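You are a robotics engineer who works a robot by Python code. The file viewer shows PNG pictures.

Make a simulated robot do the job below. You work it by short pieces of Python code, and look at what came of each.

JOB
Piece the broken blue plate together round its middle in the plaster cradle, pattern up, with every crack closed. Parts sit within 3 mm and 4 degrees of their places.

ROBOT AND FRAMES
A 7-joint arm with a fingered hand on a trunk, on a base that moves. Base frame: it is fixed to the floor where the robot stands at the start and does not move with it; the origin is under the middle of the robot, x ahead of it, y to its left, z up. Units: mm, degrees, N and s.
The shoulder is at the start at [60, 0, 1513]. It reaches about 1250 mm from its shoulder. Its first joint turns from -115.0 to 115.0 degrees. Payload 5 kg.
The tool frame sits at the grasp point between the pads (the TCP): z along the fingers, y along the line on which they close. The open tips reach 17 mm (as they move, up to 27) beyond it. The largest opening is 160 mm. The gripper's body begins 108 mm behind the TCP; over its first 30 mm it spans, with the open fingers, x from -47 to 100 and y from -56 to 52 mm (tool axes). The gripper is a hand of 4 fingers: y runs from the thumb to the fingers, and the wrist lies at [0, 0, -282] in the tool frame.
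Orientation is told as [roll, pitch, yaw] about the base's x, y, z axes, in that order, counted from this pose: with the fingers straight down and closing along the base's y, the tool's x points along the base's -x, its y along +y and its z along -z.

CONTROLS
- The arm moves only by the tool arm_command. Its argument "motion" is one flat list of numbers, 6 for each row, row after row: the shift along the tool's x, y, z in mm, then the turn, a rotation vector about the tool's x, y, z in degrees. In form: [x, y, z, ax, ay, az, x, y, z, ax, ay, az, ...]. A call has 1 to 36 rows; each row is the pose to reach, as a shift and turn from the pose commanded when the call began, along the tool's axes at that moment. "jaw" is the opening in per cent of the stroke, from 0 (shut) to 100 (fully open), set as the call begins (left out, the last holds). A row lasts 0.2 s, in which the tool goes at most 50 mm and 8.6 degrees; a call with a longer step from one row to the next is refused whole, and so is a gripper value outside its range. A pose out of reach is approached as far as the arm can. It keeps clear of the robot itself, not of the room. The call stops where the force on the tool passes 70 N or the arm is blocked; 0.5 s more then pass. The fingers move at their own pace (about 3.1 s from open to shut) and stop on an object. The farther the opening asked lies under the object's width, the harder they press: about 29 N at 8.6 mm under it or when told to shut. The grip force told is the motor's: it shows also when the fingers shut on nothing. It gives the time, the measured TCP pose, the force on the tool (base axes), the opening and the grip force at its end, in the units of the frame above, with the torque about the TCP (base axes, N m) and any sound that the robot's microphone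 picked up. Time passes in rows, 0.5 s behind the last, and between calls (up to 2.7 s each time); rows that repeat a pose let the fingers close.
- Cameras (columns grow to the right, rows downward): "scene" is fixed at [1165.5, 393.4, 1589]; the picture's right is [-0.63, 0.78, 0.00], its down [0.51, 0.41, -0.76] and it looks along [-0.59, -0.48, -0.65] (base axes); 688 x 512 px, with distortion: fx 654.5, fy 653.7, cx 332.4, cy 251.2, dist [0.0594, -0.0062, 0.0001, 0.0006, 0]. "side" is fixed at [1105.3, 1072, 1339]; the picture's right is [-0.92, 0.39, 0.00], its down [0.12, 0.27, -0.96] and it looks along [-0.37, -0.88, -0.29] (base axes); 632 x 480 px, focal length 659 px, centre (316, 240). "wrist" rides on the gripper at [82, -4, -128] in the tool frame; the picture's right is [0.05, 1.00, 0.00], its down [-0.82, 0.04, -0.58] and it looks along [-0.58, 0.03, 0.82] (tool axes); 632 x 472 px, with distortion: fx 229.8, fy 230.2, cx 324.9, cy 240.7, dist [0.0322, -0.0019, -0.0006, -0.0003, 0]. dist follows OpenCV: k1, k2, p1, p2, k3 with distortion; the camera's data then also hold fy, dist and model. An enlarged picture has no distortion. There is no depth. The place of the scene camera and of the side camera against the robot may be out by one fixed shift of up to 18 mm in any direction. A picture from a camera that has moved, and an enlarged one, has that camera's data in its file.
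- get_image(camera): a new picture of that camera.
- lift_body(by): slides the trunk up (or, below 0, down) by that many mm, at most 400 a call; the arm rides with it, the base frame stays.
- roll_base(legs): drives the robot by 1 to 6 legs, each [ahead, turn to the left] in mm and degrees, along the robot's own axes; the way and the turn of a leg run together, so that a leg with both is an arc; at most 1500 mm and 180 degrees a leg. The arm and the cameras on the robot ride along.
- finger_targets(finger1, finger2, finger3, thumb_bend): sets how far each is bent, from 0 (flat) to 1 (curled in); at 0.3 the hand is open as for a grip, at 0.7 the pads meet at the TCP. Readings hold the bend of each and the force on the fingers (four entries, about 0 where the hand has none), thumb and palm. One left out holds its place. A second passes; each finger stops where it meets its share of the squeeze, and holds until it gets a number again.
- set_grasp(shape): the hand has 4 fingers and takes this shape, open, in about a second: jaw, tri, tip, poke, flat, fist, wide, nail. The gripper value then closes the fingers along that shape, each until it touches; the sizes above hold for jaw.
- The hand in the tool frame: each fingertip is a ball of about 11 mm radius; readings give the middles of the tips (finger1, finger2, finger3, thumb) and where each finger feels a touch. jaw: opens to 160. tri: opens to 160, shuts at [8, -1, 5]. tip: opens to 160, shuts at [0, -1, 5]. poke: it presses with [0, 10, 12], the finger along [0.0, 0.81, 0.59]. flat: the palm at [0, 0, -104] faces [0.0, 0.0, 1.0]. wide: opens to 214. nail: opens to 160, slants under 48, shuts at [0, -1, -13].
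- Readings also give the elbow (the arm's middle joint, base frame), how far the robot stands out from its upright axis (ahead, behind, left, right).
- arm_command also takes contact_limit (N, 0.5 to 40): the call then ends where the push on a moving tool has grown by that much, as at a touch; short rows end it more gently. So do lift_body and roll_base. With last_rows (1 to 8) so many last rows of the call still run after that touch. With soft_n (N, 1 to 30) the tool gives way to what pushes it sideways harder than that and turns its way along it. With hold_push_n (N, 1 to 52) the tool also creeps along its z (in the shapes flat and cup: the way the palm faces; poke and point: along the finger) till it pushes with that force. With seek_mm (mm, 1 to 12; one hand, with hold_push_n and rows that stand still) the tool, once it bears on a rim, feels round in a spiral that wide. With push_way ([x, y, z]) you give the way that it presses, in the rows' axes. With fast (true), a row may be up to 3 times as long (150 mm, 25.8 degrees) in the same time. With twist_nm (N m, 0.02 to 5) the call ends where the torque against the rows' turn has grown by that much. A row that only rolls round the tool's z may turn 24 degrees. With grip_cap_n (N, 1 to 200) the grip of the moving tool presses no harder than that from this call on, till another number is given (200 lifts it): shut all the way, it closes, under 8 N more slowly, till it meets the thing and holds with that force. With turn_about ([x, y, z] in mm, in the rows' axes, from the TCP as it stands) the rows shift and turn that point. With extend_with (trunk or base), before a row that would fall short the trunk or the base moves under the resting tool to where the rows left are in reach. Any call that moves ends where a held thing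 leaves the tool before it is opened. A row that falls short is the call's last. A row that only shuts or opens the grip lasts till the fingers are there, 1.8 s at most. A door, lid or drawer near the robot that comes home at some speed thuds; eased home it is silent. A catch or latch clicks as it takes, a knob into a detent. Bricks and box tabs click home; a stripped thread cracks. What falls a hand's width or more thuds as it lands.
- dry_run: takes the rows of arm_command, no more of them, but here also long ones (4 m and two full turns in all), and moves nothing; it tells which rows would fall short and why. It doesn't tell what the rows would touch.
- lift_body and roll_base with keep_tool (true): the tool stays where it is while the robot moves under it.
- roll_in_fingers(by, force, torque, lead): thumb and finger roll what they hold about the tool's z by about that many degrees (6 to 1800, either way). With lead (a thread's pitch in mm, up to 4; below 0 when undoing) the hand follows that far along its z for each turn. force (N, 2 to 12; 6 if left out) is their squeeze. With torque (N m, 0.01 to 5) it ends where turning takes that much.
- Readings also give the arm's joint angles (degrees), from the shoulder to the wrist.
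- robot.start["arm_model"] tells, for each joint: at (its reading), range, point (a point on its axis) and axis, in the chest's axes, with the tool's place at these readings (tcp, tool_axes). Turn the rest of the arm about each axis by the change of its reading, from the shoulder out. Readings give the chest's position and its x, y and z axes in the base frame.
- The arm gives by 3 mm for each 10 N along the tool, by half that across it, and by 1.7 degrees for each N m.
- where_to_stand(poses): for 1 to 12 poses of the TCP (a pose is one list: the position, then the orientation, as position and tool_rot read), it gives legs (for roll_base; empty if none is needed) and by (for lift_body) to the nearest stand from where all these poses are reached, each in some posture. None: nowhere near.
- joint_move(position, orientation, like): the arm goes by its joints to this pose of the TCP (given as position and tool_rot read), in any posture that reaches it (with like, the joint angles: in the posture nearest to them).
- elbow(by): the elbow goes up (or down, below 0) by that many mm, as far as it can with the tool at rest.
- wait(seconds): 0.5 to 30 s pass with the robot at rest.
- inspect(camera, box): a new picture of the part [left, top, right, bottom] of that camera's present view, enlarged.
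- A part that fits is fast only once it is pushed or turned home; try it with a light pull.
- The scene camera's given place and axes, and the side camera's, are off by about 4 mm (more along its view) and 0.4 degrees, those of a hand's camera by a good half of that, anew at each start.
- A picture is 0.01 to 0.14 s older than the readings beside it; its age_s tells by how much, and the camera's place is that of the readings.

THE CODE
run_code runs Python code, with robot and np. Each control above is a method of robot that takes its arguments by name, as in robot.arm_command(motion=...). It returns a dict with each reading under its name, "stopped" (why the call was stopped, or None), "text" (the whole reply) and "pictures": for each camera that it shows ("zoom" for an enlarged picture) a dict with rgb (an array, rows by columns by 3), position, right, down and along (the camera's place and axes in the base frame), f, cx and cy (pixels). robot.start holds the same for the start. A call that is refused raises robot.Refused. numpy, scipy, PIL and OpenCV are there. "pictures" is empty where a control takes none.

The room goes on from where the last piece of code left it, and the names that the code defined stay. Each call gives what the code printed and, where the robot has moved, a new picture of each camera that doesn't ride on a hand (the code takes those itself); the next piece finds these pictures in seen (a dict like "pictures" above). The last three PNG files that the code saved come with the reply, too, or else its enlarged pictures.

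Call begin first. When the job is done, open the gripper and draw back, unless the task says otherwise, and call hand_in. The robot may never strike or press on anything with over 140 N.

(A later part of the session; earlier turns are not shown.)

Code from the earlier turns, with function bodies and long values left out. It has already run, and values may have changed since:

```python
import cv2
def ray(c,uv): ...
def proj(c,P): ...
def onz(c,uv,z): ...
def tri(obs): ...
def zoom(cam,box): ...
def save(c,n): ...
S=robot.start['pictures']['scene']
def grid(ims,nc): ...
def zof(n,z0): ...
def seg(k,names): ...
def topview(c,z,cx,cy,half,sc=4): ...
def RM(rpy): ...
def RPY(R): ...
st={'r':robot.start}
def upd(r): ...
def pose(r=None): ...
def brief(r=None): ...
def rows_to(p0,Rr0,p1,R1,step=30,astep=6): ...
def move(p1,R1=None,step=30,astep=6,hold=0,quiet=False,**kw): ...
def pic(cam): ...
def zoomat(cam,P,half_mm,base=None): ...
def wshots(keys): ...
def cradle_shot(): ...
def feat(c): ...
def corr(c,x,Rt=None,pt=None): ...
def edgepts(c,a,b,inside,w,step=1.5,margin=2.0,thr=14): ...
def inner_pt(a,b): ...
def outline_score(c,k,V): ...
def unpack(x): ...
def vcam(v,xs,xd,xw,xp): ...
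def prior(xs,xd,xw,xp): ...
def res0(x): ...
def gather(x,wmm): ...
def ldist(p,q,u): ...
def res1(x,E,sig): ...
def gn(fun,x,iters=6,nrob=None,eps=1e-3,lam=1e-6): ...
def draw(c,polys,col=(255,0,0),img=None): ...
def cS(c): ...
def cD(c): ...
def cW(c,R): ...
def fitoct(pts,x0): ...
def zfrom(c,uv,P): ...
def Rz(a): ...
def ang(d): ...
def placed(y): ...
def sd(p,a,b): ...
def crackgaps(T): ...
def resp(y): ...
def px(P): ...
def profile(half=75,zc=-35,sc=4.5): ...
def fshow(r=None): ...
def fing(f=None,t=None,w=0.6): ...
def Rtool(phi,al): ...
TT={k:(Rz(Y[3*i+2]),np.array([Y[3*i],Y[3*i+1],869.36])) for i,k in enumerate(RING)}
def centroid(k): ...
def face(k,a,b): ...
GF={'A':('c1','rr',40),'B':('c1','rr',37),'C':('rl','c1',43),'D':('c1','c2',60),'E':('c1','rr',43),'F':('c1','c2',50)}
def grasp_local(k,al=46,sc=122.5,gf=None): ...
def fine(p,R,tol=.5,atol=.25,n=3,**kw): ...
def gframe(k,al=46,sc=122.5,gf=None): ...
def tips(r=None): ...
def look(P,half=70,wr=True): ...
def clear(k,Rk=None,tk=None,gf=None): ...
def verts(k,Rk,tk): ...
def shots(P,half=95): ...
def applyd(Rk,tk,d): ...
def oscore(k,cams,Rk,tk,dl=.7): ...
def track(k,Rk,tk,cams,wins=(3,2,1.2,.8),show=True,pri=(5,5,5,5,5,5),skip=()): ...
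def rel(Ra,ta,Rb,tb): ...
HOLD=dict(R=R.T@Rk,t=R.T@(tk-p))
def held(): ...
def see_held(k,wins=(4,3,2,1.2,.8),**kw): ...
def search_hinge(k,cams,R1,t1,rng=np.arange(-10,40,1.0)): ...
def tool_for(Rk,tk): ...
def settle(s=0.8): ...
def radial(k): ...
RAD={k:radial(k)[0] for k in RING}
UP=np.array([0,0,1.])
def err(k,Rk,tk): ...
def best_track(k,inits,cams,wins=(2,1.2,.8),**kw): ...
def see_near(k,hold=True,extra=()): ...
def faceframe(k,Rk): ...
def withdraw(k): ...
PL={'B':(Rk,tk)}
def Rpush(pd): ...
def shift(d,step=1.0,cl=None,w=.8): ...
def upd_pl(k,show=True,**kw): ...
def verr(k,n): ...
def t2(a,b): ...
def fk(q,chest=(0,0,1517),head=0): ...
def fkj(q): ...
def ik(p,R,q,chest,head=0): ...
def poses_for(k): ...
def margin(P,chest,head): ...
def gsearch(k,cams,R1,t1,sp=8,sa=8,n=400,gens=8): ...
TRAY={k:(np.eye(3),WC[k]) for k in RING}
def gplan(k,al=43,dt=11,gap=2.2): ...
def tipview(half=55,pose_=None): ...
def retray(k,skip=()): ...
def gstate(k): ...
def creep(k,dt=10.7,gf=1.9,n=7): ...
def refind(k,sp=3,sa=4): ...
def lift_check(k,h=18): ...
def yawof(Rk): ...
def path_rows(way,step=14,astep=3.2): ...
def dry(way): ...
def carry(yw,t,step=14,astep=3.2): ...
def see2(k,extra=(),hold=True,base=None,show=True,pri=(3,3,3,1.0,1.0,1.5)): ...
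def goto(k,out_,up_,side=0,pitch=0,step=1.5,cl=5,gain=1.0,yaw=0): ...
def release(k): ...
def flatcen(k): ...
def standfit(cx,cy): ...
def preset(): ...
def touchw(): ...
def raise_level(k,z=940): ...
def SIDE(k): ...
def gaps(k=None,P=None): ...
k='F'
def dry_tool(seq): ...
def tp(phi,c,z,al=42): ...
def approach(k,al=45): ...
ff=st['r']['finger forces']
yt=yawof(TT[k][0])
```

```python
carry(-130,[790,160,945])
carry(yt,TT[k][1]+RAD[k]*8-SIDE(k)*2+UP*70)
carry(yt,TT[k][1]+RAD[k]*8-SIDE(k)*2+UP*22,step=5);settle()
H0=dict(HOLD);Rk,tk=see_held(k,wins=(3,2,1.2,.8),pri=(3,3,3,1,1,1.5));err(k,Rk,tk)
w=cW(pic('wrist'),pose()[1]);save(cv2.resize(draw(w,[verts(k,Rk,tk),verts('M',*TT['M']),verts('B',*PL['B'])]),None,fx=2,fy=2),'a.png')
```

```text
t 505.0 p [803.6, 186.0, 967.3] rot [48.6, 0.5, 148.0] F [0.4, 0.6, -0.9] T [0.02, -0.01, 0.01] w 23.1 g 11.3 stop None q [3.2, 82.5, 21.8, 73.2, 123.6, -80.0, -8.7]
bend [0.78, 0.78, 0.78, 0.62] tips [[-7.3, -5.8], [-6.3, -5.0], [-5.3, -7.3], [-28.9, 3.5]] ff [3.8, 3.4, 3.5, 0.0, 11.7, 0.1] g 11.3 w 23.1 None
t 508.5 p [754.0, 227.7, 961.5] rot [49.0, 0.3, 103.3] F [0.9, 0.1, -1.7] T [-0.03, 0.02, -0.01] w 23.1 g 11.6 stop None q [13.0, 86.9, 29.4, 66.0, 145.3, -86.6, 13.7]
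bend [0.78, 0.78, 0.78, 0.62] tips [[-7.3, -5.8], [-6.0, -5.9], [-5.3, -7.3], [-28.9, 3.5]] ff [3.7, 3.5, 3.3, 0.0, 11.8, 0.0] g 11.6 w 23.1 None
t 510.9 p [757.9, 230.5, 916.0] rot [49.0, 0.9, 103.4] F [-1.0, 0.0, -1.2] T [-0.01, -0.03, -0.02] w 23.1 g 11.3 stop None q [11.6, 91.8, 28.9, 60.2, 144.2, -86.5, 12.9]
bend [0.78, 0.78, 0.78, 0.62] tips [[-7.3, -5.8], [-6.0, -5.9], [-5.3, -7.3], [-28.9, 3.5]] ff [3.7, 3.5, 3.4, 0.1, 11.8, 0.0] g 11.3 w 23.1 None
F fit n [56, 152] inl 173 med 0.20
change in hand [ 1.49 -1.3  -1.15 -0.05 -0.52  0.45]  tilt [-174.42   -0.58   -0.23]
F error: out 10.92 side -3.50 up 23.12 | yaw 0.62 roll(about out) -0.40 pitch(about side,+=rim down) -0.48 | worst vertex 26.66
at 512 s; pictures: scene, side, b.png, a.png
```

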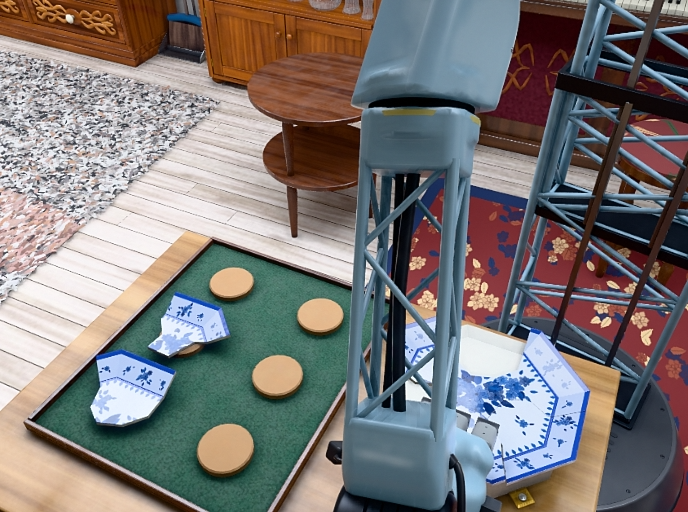

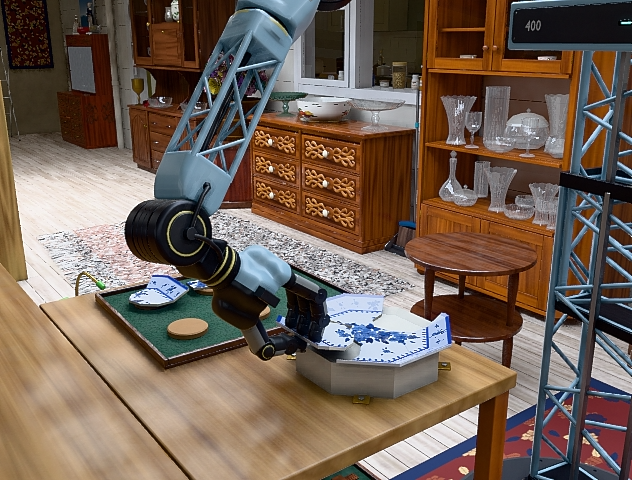

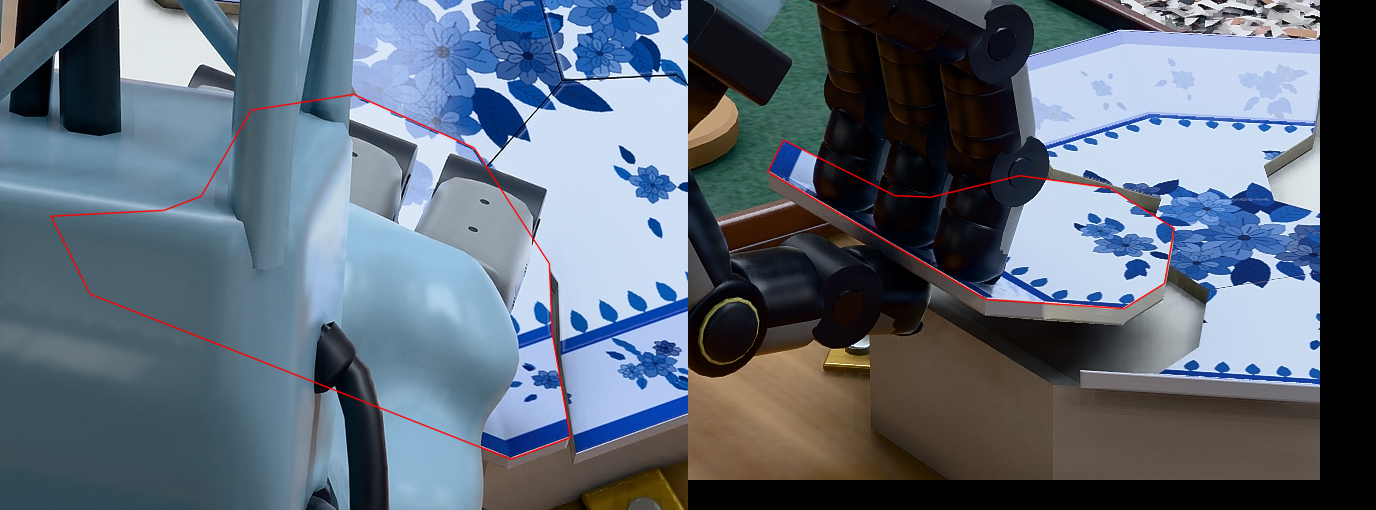

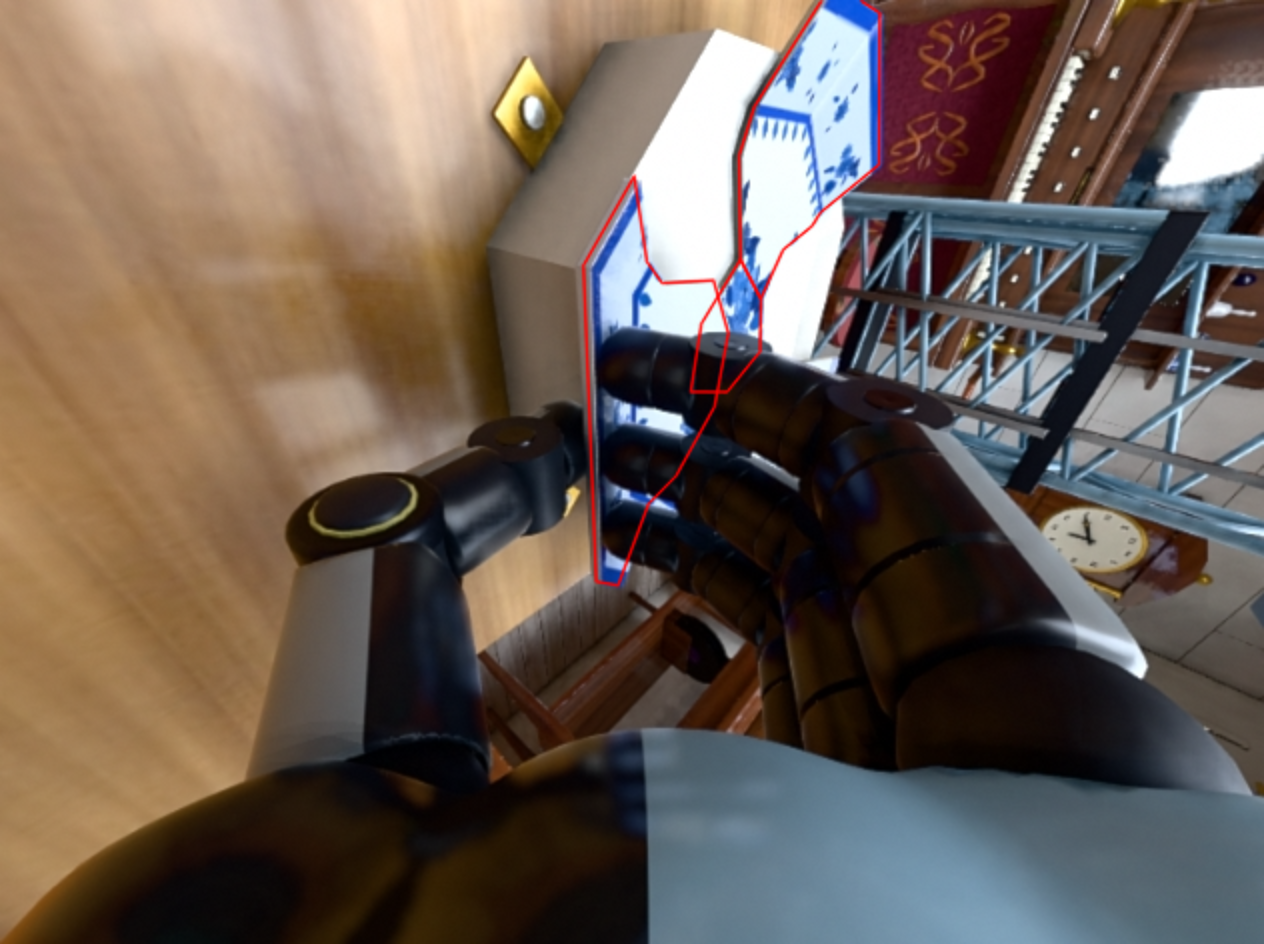

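```python
for o,u,s in((6.5,11,-2),(4,6,-1.5),(2.3,3.3,-1)):
    Rk,tk=goto(k,o,u,side=s,step=1.5);gaps(k,(Rk,tk))
```

```text
stop None meanF [-0.02, -0.14, -1.5] ff [3.7, 3.5, 3.5, 0.1, 11.8, 0.1] thumb [0.5, -28.9, 3.5]
F fit n [67, 137] inl 177 med 0.18
scores [77, 77, 77, 77, 77, 77, 77, 77]
F error: out 5.76 side -1.77 up 10.56 | yaw -0.42 roll(about out) -0.04 pitch(about side,+=rim down) 0.01 | worst vertex 12.39
   gap AF [5.2 5.5 3.1 3.4 3.4 3.6]
   gap FM [6.5 6.3]
stop None meanF [0.09, -0.21, -1.21] ff [3.8, 3.5, 3.6, 0.1, 11.8, 0.0] thumb [0.5, -28.9, 3.5]
F fit n [77, 149] inl 211 med 0.15
scores [105, 105, 105, 105, 105, 105, 105, 41]
F error: out 6.19 side -2.41 up 5.06 | yaw 0.04 roll(about out) -0.02 pitch(about side,+=rim down) -0.04 | worst vertex 8.40
   gap AF [6.1 6.1 3.9 4.  4.  3.9]
   gap FM [6.9 7. ]
stop None meanF [-0.1, -0.17, -1.2] ff [3.6, 3.6, 3.5, 0.0, 11.8, 0.0] thumb [0.5, -28.9, 3.5]
F fit n [67, 139] inl 175 med 0.13
scores [82, 82, 82, 82, 82, 82, 82, 82]
F error: out 1.13 side -0.90 up 3.53 | yaw 0.04 roll(about out) 0.00 pitch(about side,+=rim down) -0.11 | worst vertex 3.88
   gap AF [1.6 1.7 1.4 1.5 1.5 1.5]
   gap FM [1.6 1.7]
at 519 s; pictures: scene, side, b.png
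```

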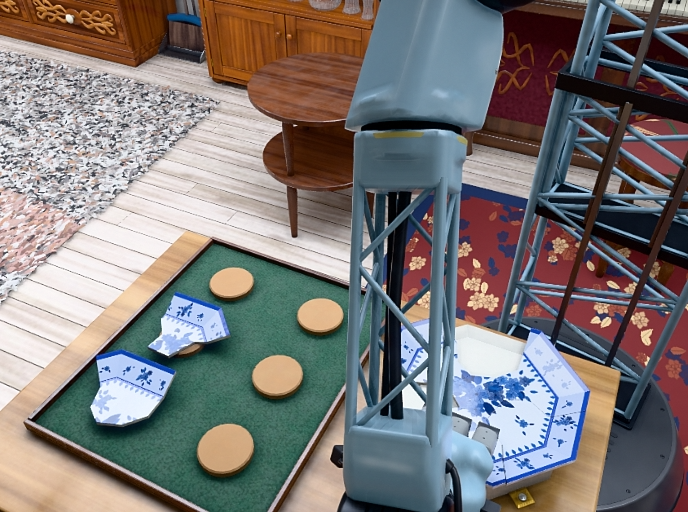

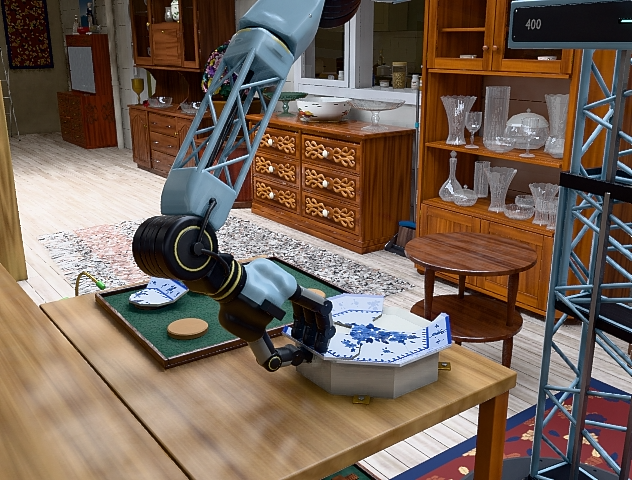

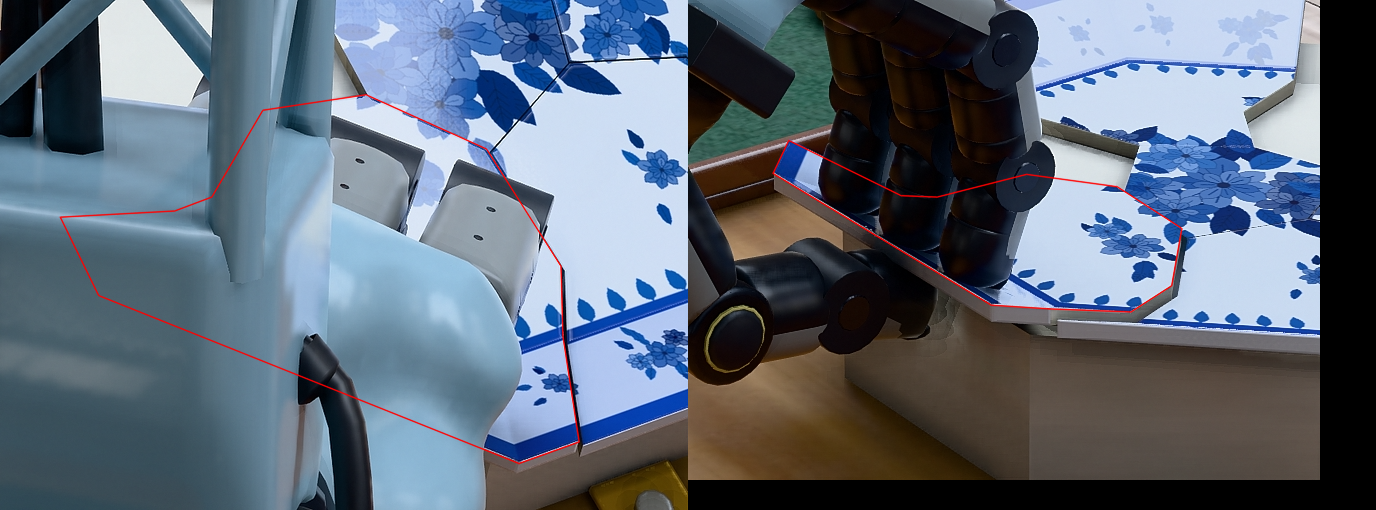

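```python
for o,u,s in((.8,1.6,-.5),(.1,.8,-.1)):
    Rk,tk=goto(k,o,u,side=s,step=.8);gaps(k,(Rk,tk))
```

```text
stop None meanF [-0.07, 0.17, -1.25] ff [3.7, 3.5, 3.5, 0.0, 11.8, 0.0] thumb [0.5, -28.9, 3.5]
F fit n [75, 136] inl 193 med 0.15
scores [100, 100, 100, 100, 100, 100, 100, 100]
F error: out 1.30 side -0.95 up 1.86 | yaw 0.04 roll(about out) 0.02 pitch(about side,+=rim down) -0.09 | worst vertex 2.49
   gap AF [1.8 1.8 1.5 1.6 1.6 1.5]
   gap FM [1.8 1.9]
stop None meanF [0.14, 0.18, -1.29] ff [3.6, 3.6, 3.5, 0.1, 11.8, 0.1] thumb [0.5, -28.9, 3.5]
F fit n [68, 136] inl 177 med 0.14
scores [81, 81, 81, 81, 81, 81, 81, 81]
F error: out -0.20 side -0.44 up 0.72 | yaw 0.04 roll(about out) 0.02 pitch(about side,+=rim down) -0.09 | worst vertex 0.95
   gap AF [0.4 0.5 0.7 0.8 0.8 0.7]
   gap FM [0.3 0.3]
at 523 s; pictures: scene, side, b.png
```

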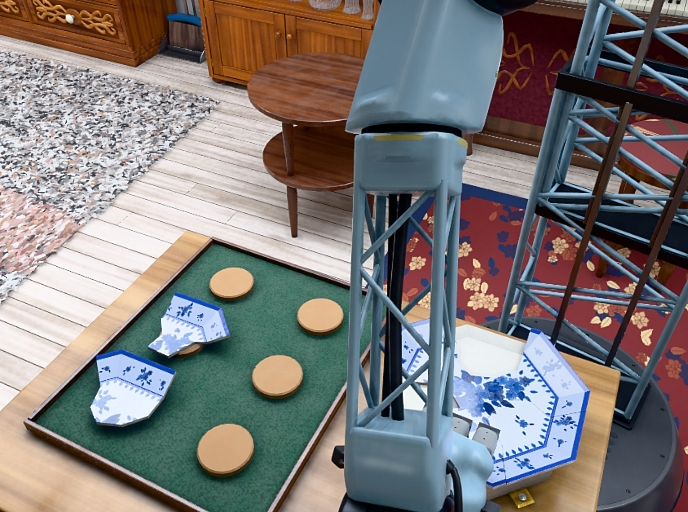

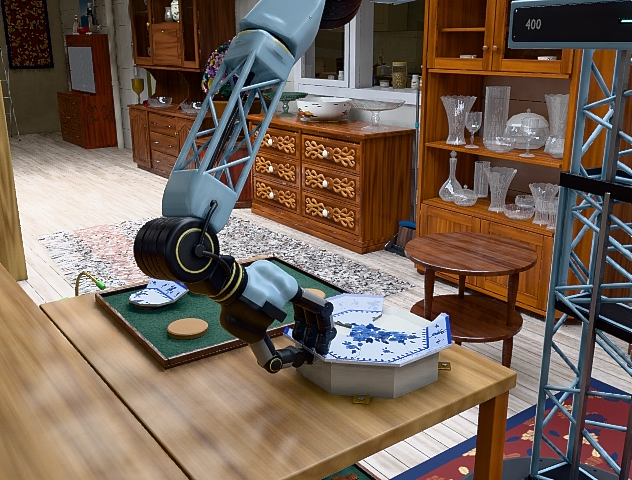

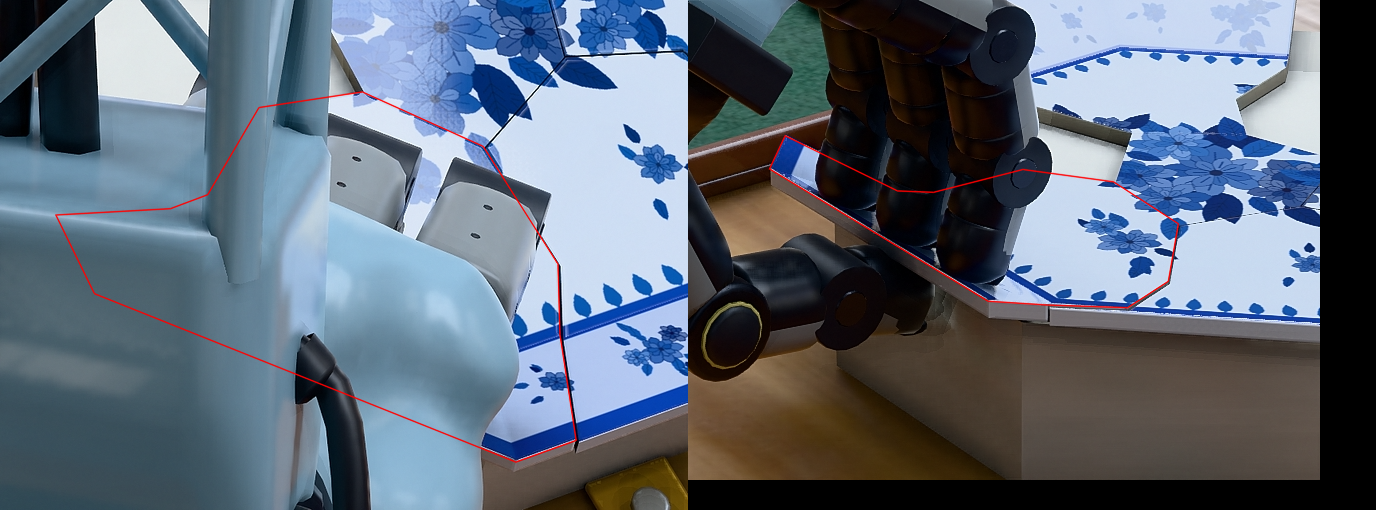

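```python
shift(SIDE(k)*.45+RAD[k]*.1,step=.5,cl=5);Rk,tk=see2(k,show=False);gaps(k,(Rk,tk))
release(k)
shift(UP*20,step=10,w=0)
carry_back=[([830,170,1000],60),([850,60,1000],120),([780,-100,990],180)]
for p_,f_ in carry_back: move(p_,Rtool(f_,44),step=22,astep=4.5,quiet=True)
settle();brief()
Rk,tk=see2(k,hold=False,base=PL[k]);[upd_pl(q,show=False) for q in 'ABD'];gaps()
save(zoomat('scene',TT['M'][1],150,cS(S)),'a.png')
```

```text
shift [-0.   0.5  0. ] stop None F [0.34, 0.02, -1.3] ff [3.8, 3.6, 3.4, 0.0, 11.8, 0.1] p [747.2, 229.9, 894.0]
scores [48, 48, 48, 48, 48, 48, 41]
F error: out -0.15 side 0.19 up 0.81 | yaw 0.11 roll(about out) 0.03 pitch(about side,+=rim down) -0.10 | worst vertex 1.00
   gap AF [0.  0.  0.1 0.2 0.2 0.1]
   gap FM [0.2 0.3]
bend [0.77, 0.77, 0.77, 0.61] tips [[-3.0, -5.4], [-3.6, -3.3], [-4.4, -5.4], [-30.9, 4.3]] ff [0.0, 0.0, 0.1, 0.0, 0.7, 0.1] g 0.2 w 27.1 None
bend [0.77, 0.77, 0.77, 0.59] tips [[-3.0, -5.4], [-3.6, -3.3], [-4.4, -5.4], [-34.8, 4.3]] ff [0.0, 0.0, 0.1, 0.1, 0.1, 0.0] g 0.0 w 29.7 None
bend [0.77, 0.77, 0.77, 0.55] tips [[-3.0, -5.4], [-3.6, -3.3], [-4.4, -5.4], [-41.8, 3.9]] ff [0.0, 0.0, 0.0, 0.1, 0.0, 0.0] g 0.1 w 35.2 None
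scores [52, 52, 52, 52, 52, 52, 52]
F error: out -0.23 side 0.11 up -0.48 | yaw 0.13 roll(about out) -0.13 pitch(about side,+=rim down) -0.45 | worst vertex 0.95
t 533.2 p [780.2, 239.8, 970.6] rot [49.3, 0.6, 102.8] F [-0.6, -0.5, -0.6] T [-0.03, 0.03, 0.02] w 35.2 g 0.1 stop None q [13.2, 89.7, 34.4, 59.8, 141.8, -92.1, 14.8]
shift [ 0.  0. 20.] stop None F None ff [0.1, 0.1, 0.0, 0.0, 0.0, 0.0] p [779.9, 240.8, 991.4]
t 544.7 p [779.3, -100.9, 993.3] rot [46.2, -0.4, -89.7] F [-0.1, 0.5, 0.6] T [-0.02, -0.01, 0.0] w 35.2 g 0.0 stop None q [42.2, 66.7, 2.3, 117.3, -34.5, -48.2, -6.0]
F fit n [175, 160] inl 280 med 0.22
scores [138, 138, 138, 138, 138, 138, 138]
F error: out -0.36 side 0.08 up -0.06 | yaw 0.14 roll(about out) -0.17 pitch(about side,+=rim down) -0.09 | worst vertex 0.62
A error: out -0.07 side -0.02 up -0.04 | yaw 0.21 roll(about out) -0.11 pitch(about side,+=rim down) -0.01 | worst vertex 0.39
B error: out -0.50 side -0.48 up -0.01 | yaw -0.10 roll(about out) -0.01 pitch(about side,+=rim down) -0.27 | worst vertex 0.89
D error: out -0.16 side 0.15 up 0.31 | yaw 0.13 roll(about out) 0.03 pitch(about side,+=rim down) 0.08 | worst vertex 0.49
   gap AF [-0.1  0.   0.2  0.4  0.4  0.3]
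   gap AM [0.5 0.4]
   gap FM [-0.   0.1]
   gap BM [0.  0.2]
   gap DA [0.4 0.3 0.5 0.4 0.4 0.3]
   gap DM [0.2 0.6]
at 545 s; pictures: scene, side, b.png, a.png
```

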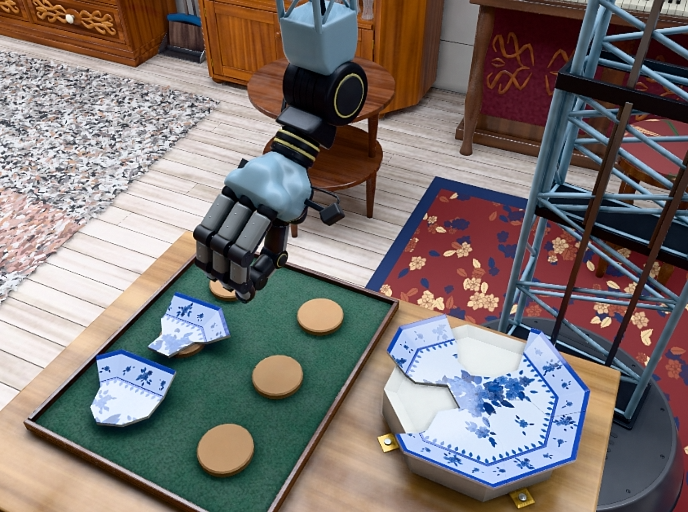

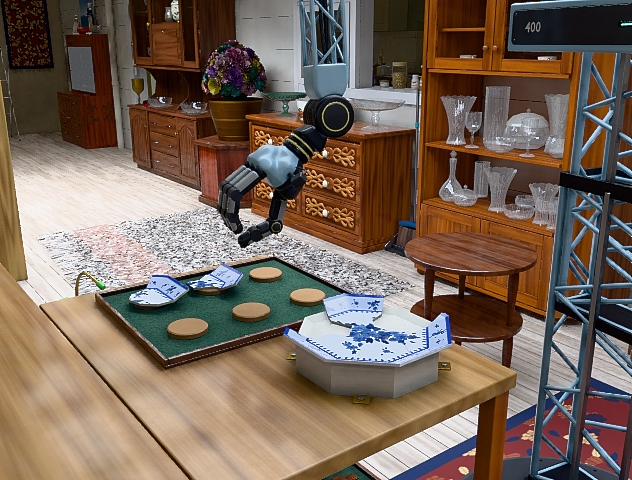

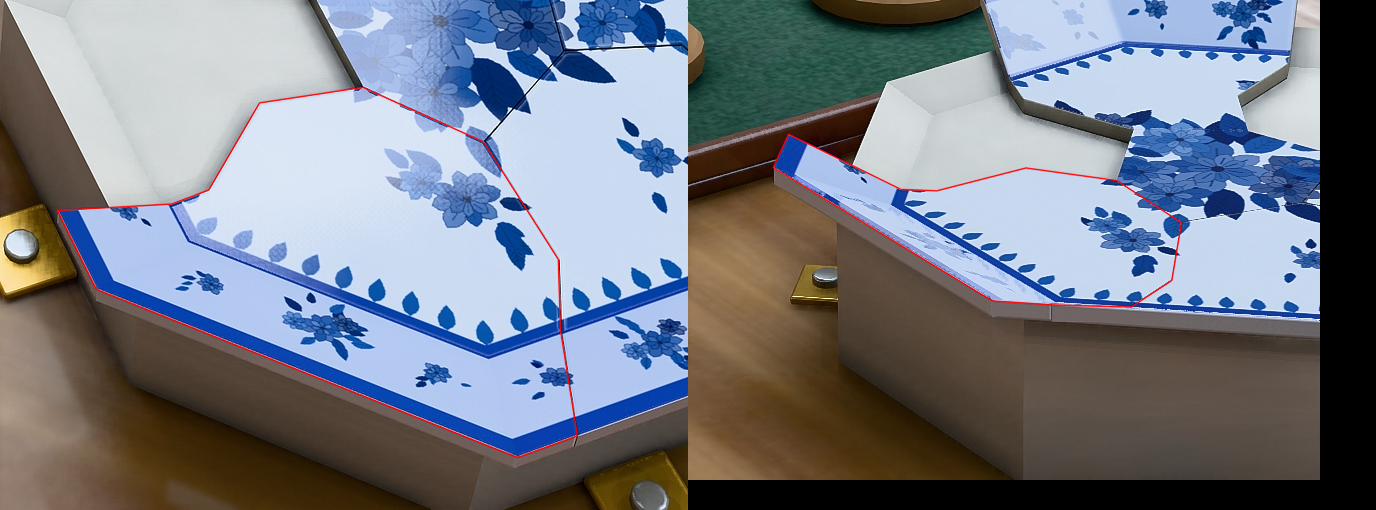

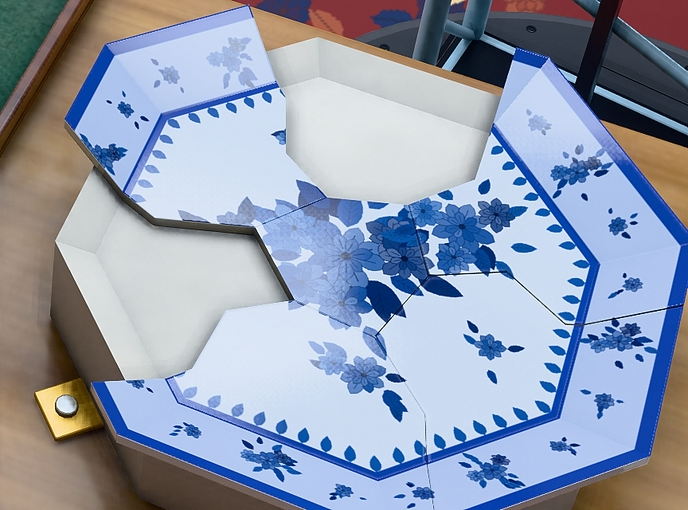

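```python
k='C';GF['C']=('rl','c1',41);preset()
pg,Rg,up,out,e_=approach(k,45);tipview()
```

```text
bend [0.7, 0.7, 0.7, 0.5] tips [[10.3, 6.1], [9.9, 5.7], [9.1, 6.8], [-51.7, 3.9]] ff [0.1, 0.0, 0.0, 0.1, 0.0, 0.0] g 0.1 w 54.5 None
bend [0.77, 0.77, 0.77, 0.5] tips [[-3.3, -5.4], [-4.0, -4.2], [-4.1, -3.7], [-51.7, 3.9]] ff [0.0, 0.0, 0.0, 0.0, 0.1, 0.1] g 0.0 w 42.9 None
bend [0.77, 0.77, 0.77, 0.58] tips [[-3.3, -5.4], [-4.0, -4.2], [-4.1, -3.7], [-36.7, 4.0]] ff [0.1, 0.0, 0.1, 0.0, 0.0, 0.1] g 0.1 w 31.3 None
C fit n [191, 190] inl 335 med 0.21
moved on the stand [-0.05 -0.06 -0.15 -0.06  0.06 -0.  ]
gap fingers [10.58  9.39  9.  ] thumb -3.7 in from rim [-16.4  -15.53 -15.14 -17.87] along [69.42 38.93  8.43 38.99] thumb z 857.5
gap fingers [3.58 2.74 2.68] thumb 2.9 in from rim [-3.4  -2.34 -1.76 -4.62] along [71.87 41.37 10.87 41.05] thumb z 845.6
shift [ 2.8  0.6 -2.2] stop None F [-0.1, 0.03, 0.19] ff [0.0, 0.0, 0.1, 0.1, 0.1, 0.0] p [754.7, -218.6, 873.3]
gap fingers [3.35 2.5  2.44] thumb 3.2 in from rim [-1.44 -0.38  0.21 -2.65] along [72.7  42.2  11.7  41.88] thumb z 844.5
shift [ 2.9  0.3 -2. ] stop None F [0.26, 0.2, 0.54] ff [0.0, 0.0, 0.1, 0.1, 0.8, 0.0] p [759.8, -219.4, 871.5]
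gap fingers [3.89 3.05 2.99] thumb 2.4 in from rim [3.63 4.69 5.27 2.54] along [70.72 40.22  9.72 40.  ] thumb z 842.8
shift [ 0.6  0.5 -1.4] stop None F [0.61, -0.3, 2.37] ff [0.0, 0.1, 0.1, 0.1, 2.8, 0.0] p [759.6, -218.7, 870.3]
gap fingers [2.84 1.99 1.93] thumb 2.4 in from rim [4.14 5.2  5.78 0.59] along [71.44 40.94 10.44 40.52] thumb z 843.7
thumb touches [None, None, None, [0.9, -62.9, -19.7]]
bend [0.77, 0.77, 0.77, 0.59] tips [[-3.3, -5.4], [-4.0, -4.2], [-4.1, -3.7], [-35.5, 4.0]] ff [0.1, 0.1, 0.0, 0.1, 0.0, 0.0] g 0.0 w 29.6 None
shift [ 3.2  0.7 -1.2] stop None F [0.27, 0.64, 2.38] ff [0.0, 0.1, 0.0, 0.0, 3.0, 0.1] p [760.5, -218.1, 869.6]
gap fingers [2.7  1.83 1.74] thumb 2.8 in from rim [5.41 6.42 6.95 5.86] along [71.83 41.32 10.82 41.25] thumb z 841.0
thumb touches [None, None, None, [2.7, -38.3, 19.7]]
touch [None, None, None, [2.7, -38.3, 19.7]] [None, None, None, [747.1, -218.8, 828.6]]
C fit n [146, 143] inl 247 med 0.25
moved on the stand [-0.02  0.02 -0.19 -0.08  0.   -0.01]
gap fingers [2.71 1.84 1.75] thumb 2.8 in from rim [5.42 6.43 6.97 5.87] along [71.8  41.3  10.8  41.22] thumb z 841.0
at 566 s; pictures: scene, side, b.png, a.png
```

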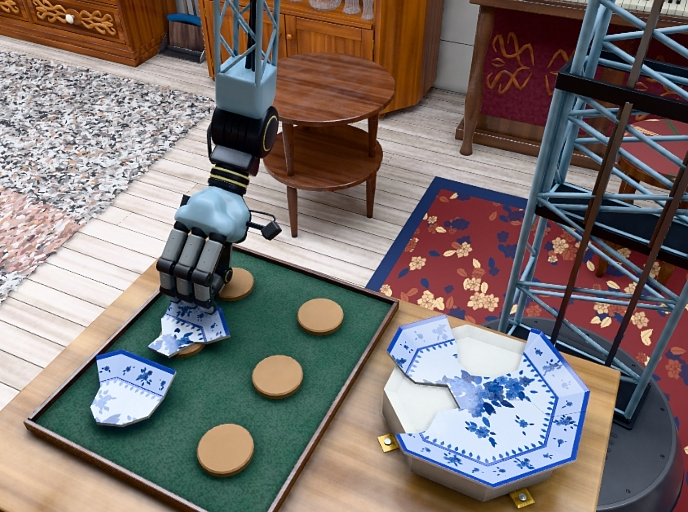

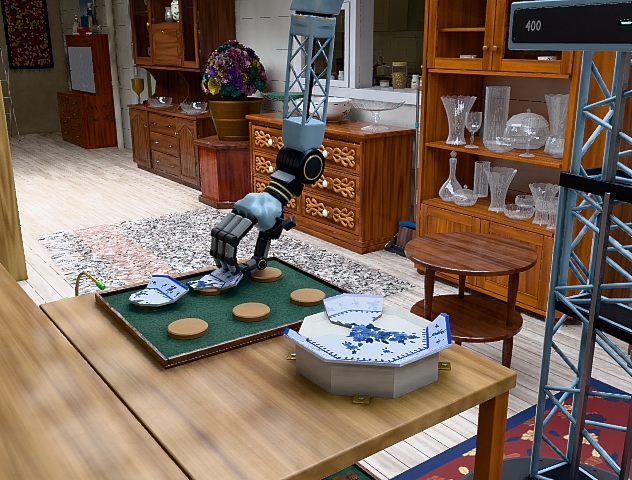

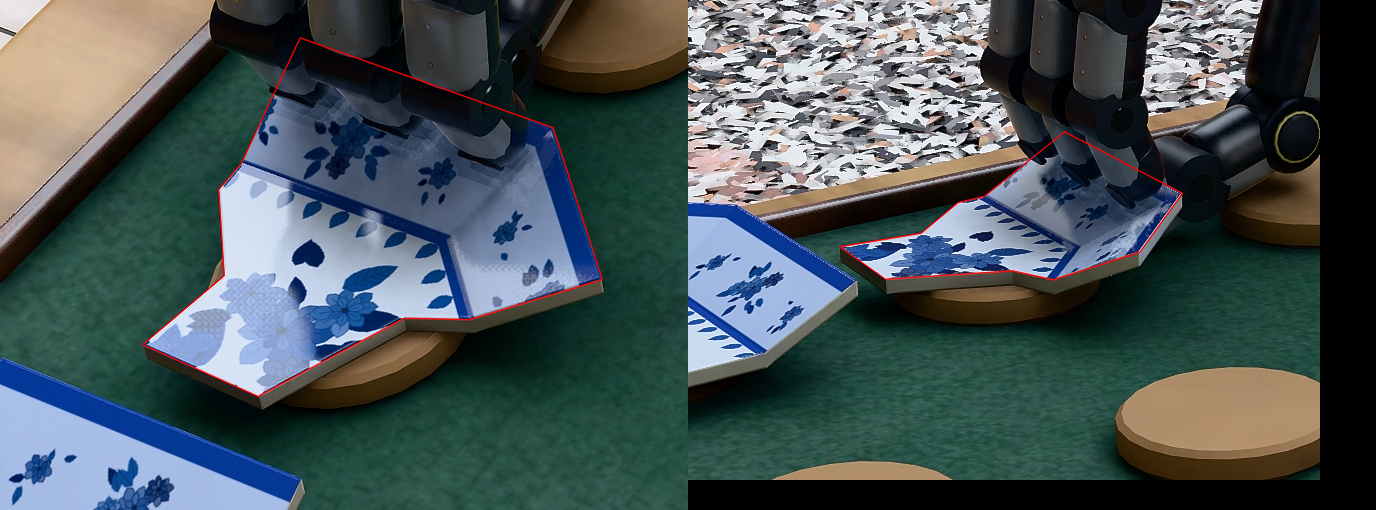

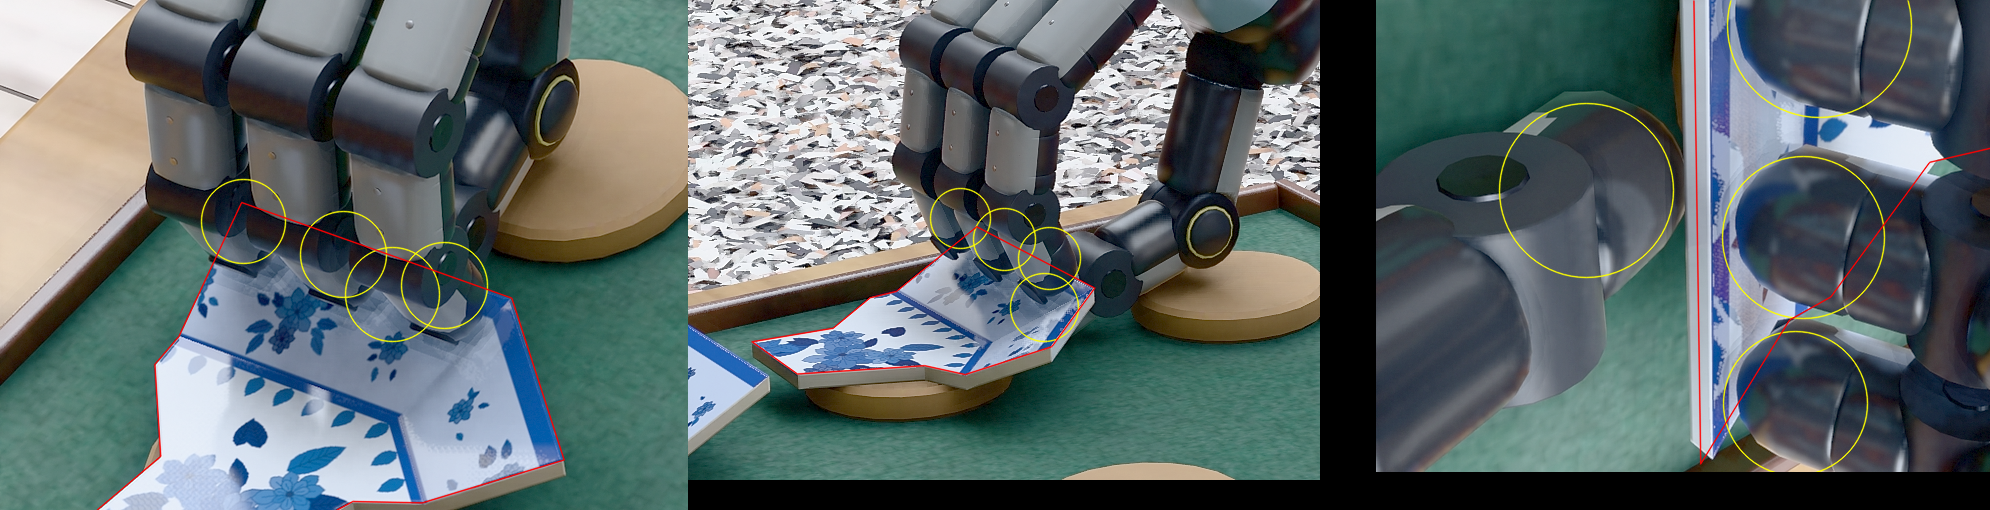

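```python
nh=out*[1,1,0];nh/=np.linalg.norm(nh)
shift(UP*.8,step=1);clear(k,*TRAY[k])
for i in range(3):
    g=gstate(k);dd=10.2-g['dt']
    if dd<.9:break
    shift(-nh*min(dd*1.05,3)+UP*np.clip(841.3-tips()[3][2],-1,1),step=1.2,cl=6);clear(k,*TRAY[k]);touchw()
retray(k);clear(k,*TRAY[k])
```

```text
shift [0.  0.  0.8] stop None F [-0.22, -0.04, 0.17] ff [0.0, 0.1, 0.0, 0.0, 0.0, 0.1] p [761.7, -217.2, 869.5]
gap fingers [3.23 2.36 2.28] thumb 1.9 in from rim [6.69 7.71 8.25 5.43] along [72.39 41.89 11.39 42.71] thumb z 842.0
shift [ 2.9  0.7 -0.7] stop None F [-0.15, -0.03, 0.17] ff [0.0, 0.0, 0.0, 0.1, 0.0, 0.1] p [765.2, -216.8, 868.3]
gap fingers [3.75 2.88 2.79] thumb 1.3 in from rim [10.35 11.37 11.91  9.09] along [71.95 41.45 10.95 42.27] thumb z 840.8
shift [1.1 0.3 0.5] stop None F [0.17, 0.14, 0.02] ff [0.1, 0.0, 0.1, 0.1, 0.0, 0.0] p [765.9, -216.2, 869.1]
gap fingers [4.83 3.96 3.88] thumb 0.3 in from rim [10.72 11.74 12.28  9.46] along [72.37 41.87 11.37 42.68] thumb z 841.6
C fit n [147, 151] inl 253 med 0.25
moved on the stand [-0.02  0.01 -0.16 -0.14  0.07 -0.02]
gap fingers [4.84 3.97 3.89] thumb 0.3 in from rim [10.73 11.75 12.3   9.47] along [72.34 41.84 11.34 42.65] thumb z 841.6
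at 570 s; pictures: scene, side, b.png
```

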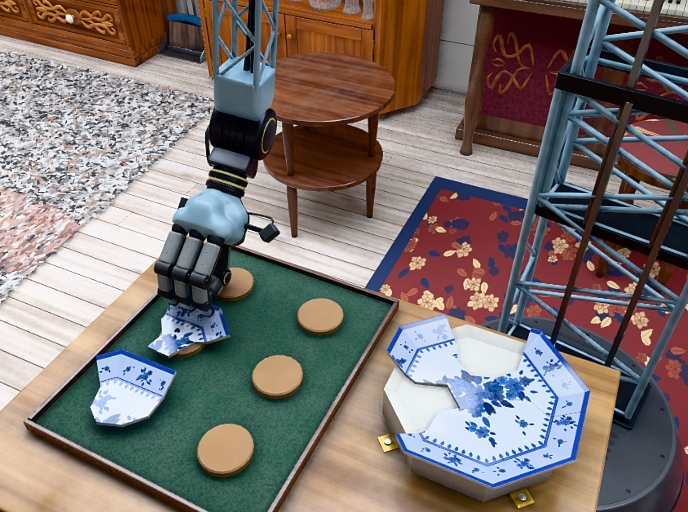

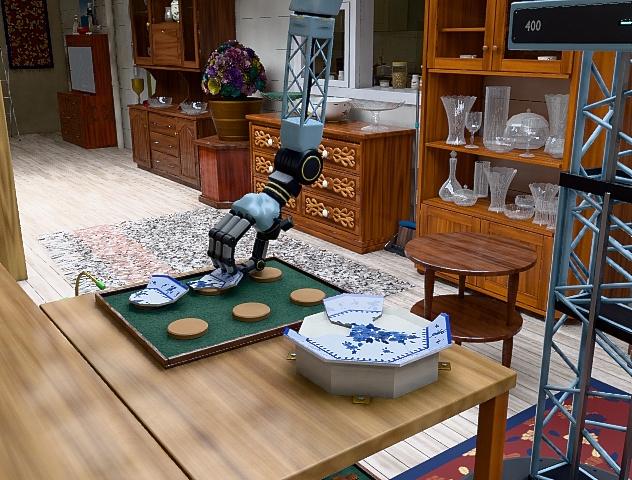

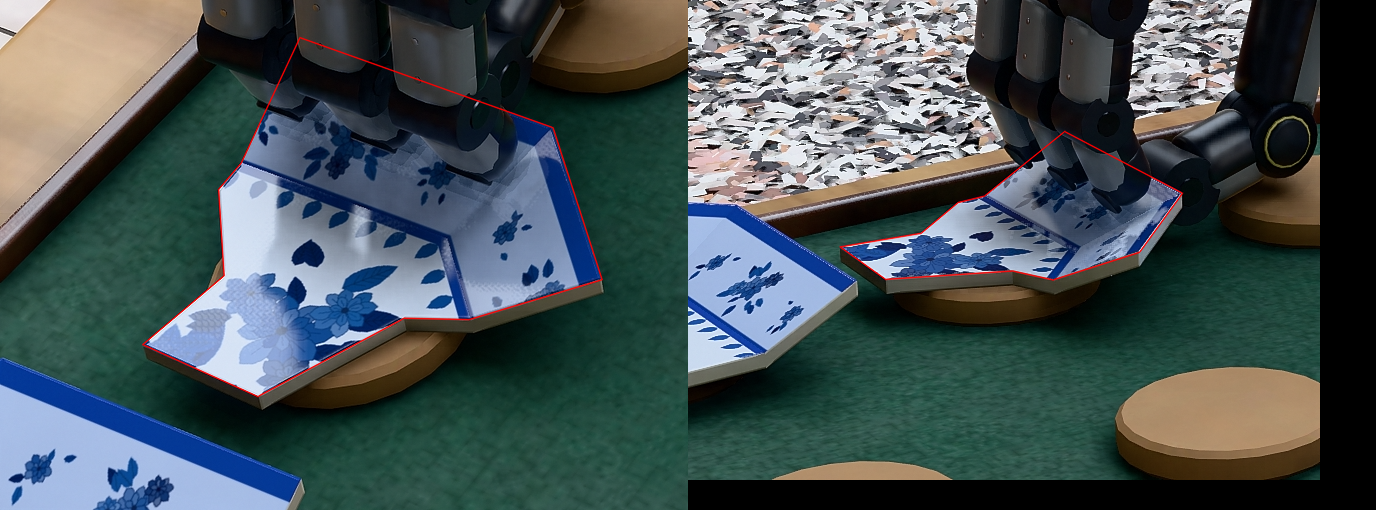

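```python
fing(None,.644,1.0);touchw();clear(k,*TRAY[k])
ff=st['r']['finger forces']
if ff[4]>9 and min(ff[:3])>1.5: Rk,tk=lift_check(k)
```

```text
bend [0.78, 0.79, 0.79, 0.62] tips [[-6.2, -4.9], [-6.8, -7.6], [-7.7, -7.5], [-29.5, 3.3]] ff [3.8, 3.2, 3.3, 0.0, 10.2, 0.0] g 9.5 w 23.8 None
touch [[34.7, -14.6, 2.8], [-0.6, -13.6, 0.4], [-32.3, -14.0, 0.7], [-0.1, -20.4, 0.9]] [[749.8, -184.8, 856.9], [757.4, -219.3, 859.4], [765.0, -250.1, 859.0], [753.0, -219.9, 854.2]]
gap fingers [2.26 2.69 1.98] thumb -5.7 in from rim [10.52  7.87  7.78 11.2 ] along [71.14 41.93 11.33 41.6 ] thumb z 846.1
moved by the grip [ 2.06 -1.08  0.77 -1.51  0.38 -1.54]
shift [ 0.  0. 18.] stop None F [0.17, 0.2, -0.8] ff [3.2, 3.0, 3.3, 0.0, 10.4, 0.1] p [767.0, -217.3, 886.2]
bend [0.78, 0.79, 0.79, 0.62] tips [[-6.2, -4.9], [-6.8, -7.6], [-6.5, -7.9], [-29.5, 3.3]] ff [3.2, 3.0, 3.3, 0.0, 10.4, 0.1] g 10.0 w 23.7 None
[[33.3, -14.9, 0.0], [-2.3, -14.9, -1.1], [-33.3, -14.6, -1.0], [-0.2, -20.4, 1.3]]
scores [139, 139, 139, 139]
C fit n [145, 144] inl 222 med 0.32
change in hand [-1.22  0.35 -1.65 -0.69  2.1  -0.16]
tilt 3.4 lowest underside 852.5
gap fingers [0.77 0.76 0.99] thumb -4.0 in from rim [ 8.37  6.83  7.87 11.44] along [70.29 41.   11.02 41.11] thumb z 863.0
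at 576 s; pictures: scene, side, b.png
```

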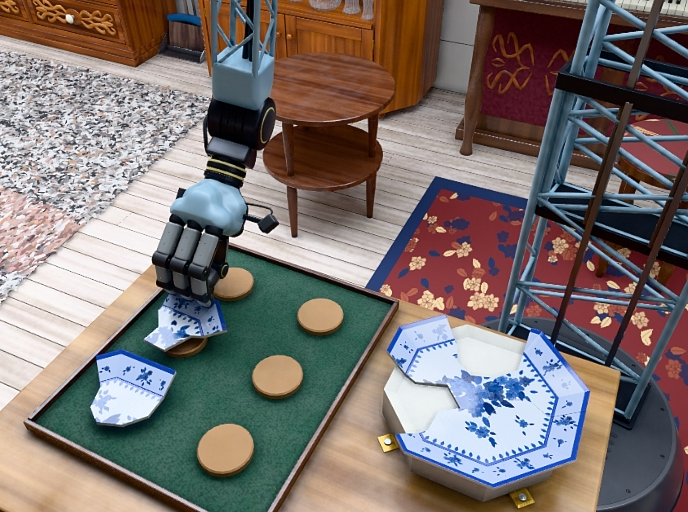

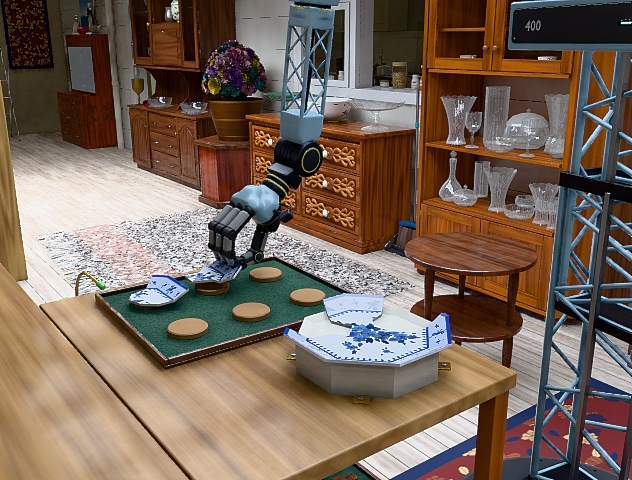

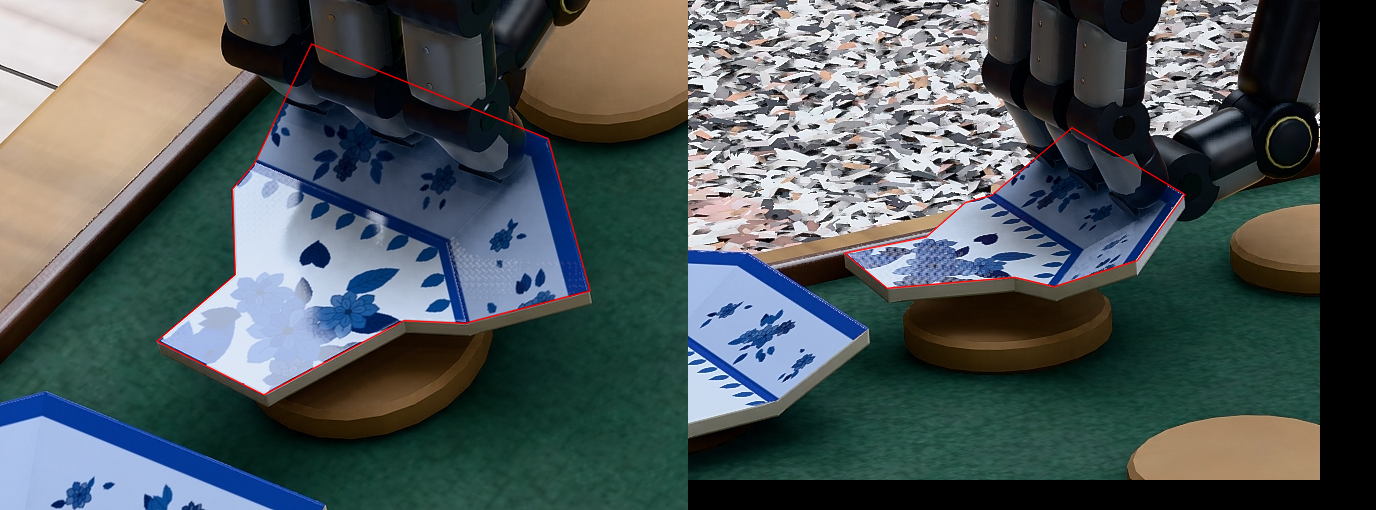

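```python
Rk,tk=raise_level(k,945);yt=yawof(TT[k][0]);print(yt)
dry([(25,[730,-40,945]),(80,[720,70,945]),(yt,TT[k][1]+RAD[k]*12+UP*70),(yt,TT[k][1]),(yt,TT[k][1]+RAD[k]*45+UP*20),(yt,TT[k][1]+RAD[k]*45+UP*85)])
```

```text
shift [ 0.  0. 30.] stop None F None ff [3.1, 3.0, 3.3, 0.1, 10.3, 0.0] p [766.7, -216.8, 917.4]
t 579.4 p [765.0, -217.0, 970.1] rot [47.9, 1.3, -76.1] F [0.3, 0.2, -0.8] T [-0.02, 0.0, -0.02] w 23.7 g 10.4 stop None q [54.4, 71.8, 0.5, 99.8, -73.9, -44.6, 12.3]
C fit n [136, 136] inl 187 med 0.40
change in hand [ 0.33 -1.47 -0.55 -0.22  0.34 -0.01]  tilt [-1.72  0.41 -0.25]
gap fingers [1.   0.92 1.09] thumb -4.1 in from rim [ 8.04  6.54  7.63 11.32] along [71.74 42.44 12.46 42.61] thumb z 945.9
bend [0.78, 0.79, 0.79, 0.62] tips [[-6.2, -4.9], [-6.8, -7.6], [-6.5, -7.9], [-29.5, 3.3]] ff [3.2, 3.1, 3.3, 0.1, 10.4, 0.1] g 10.2 w 23.7 None
134.82458171314937
every row is in reach
fingertips at the last pose, as now bent (base frame): [[748.0, 67.0, 977.0], [764.0, 93.0, 977.0], [779.0, 119.0, 977.0], [769.0, 89.0, 954.0]]
at 581 s; pictures: scene, side, b.png
```

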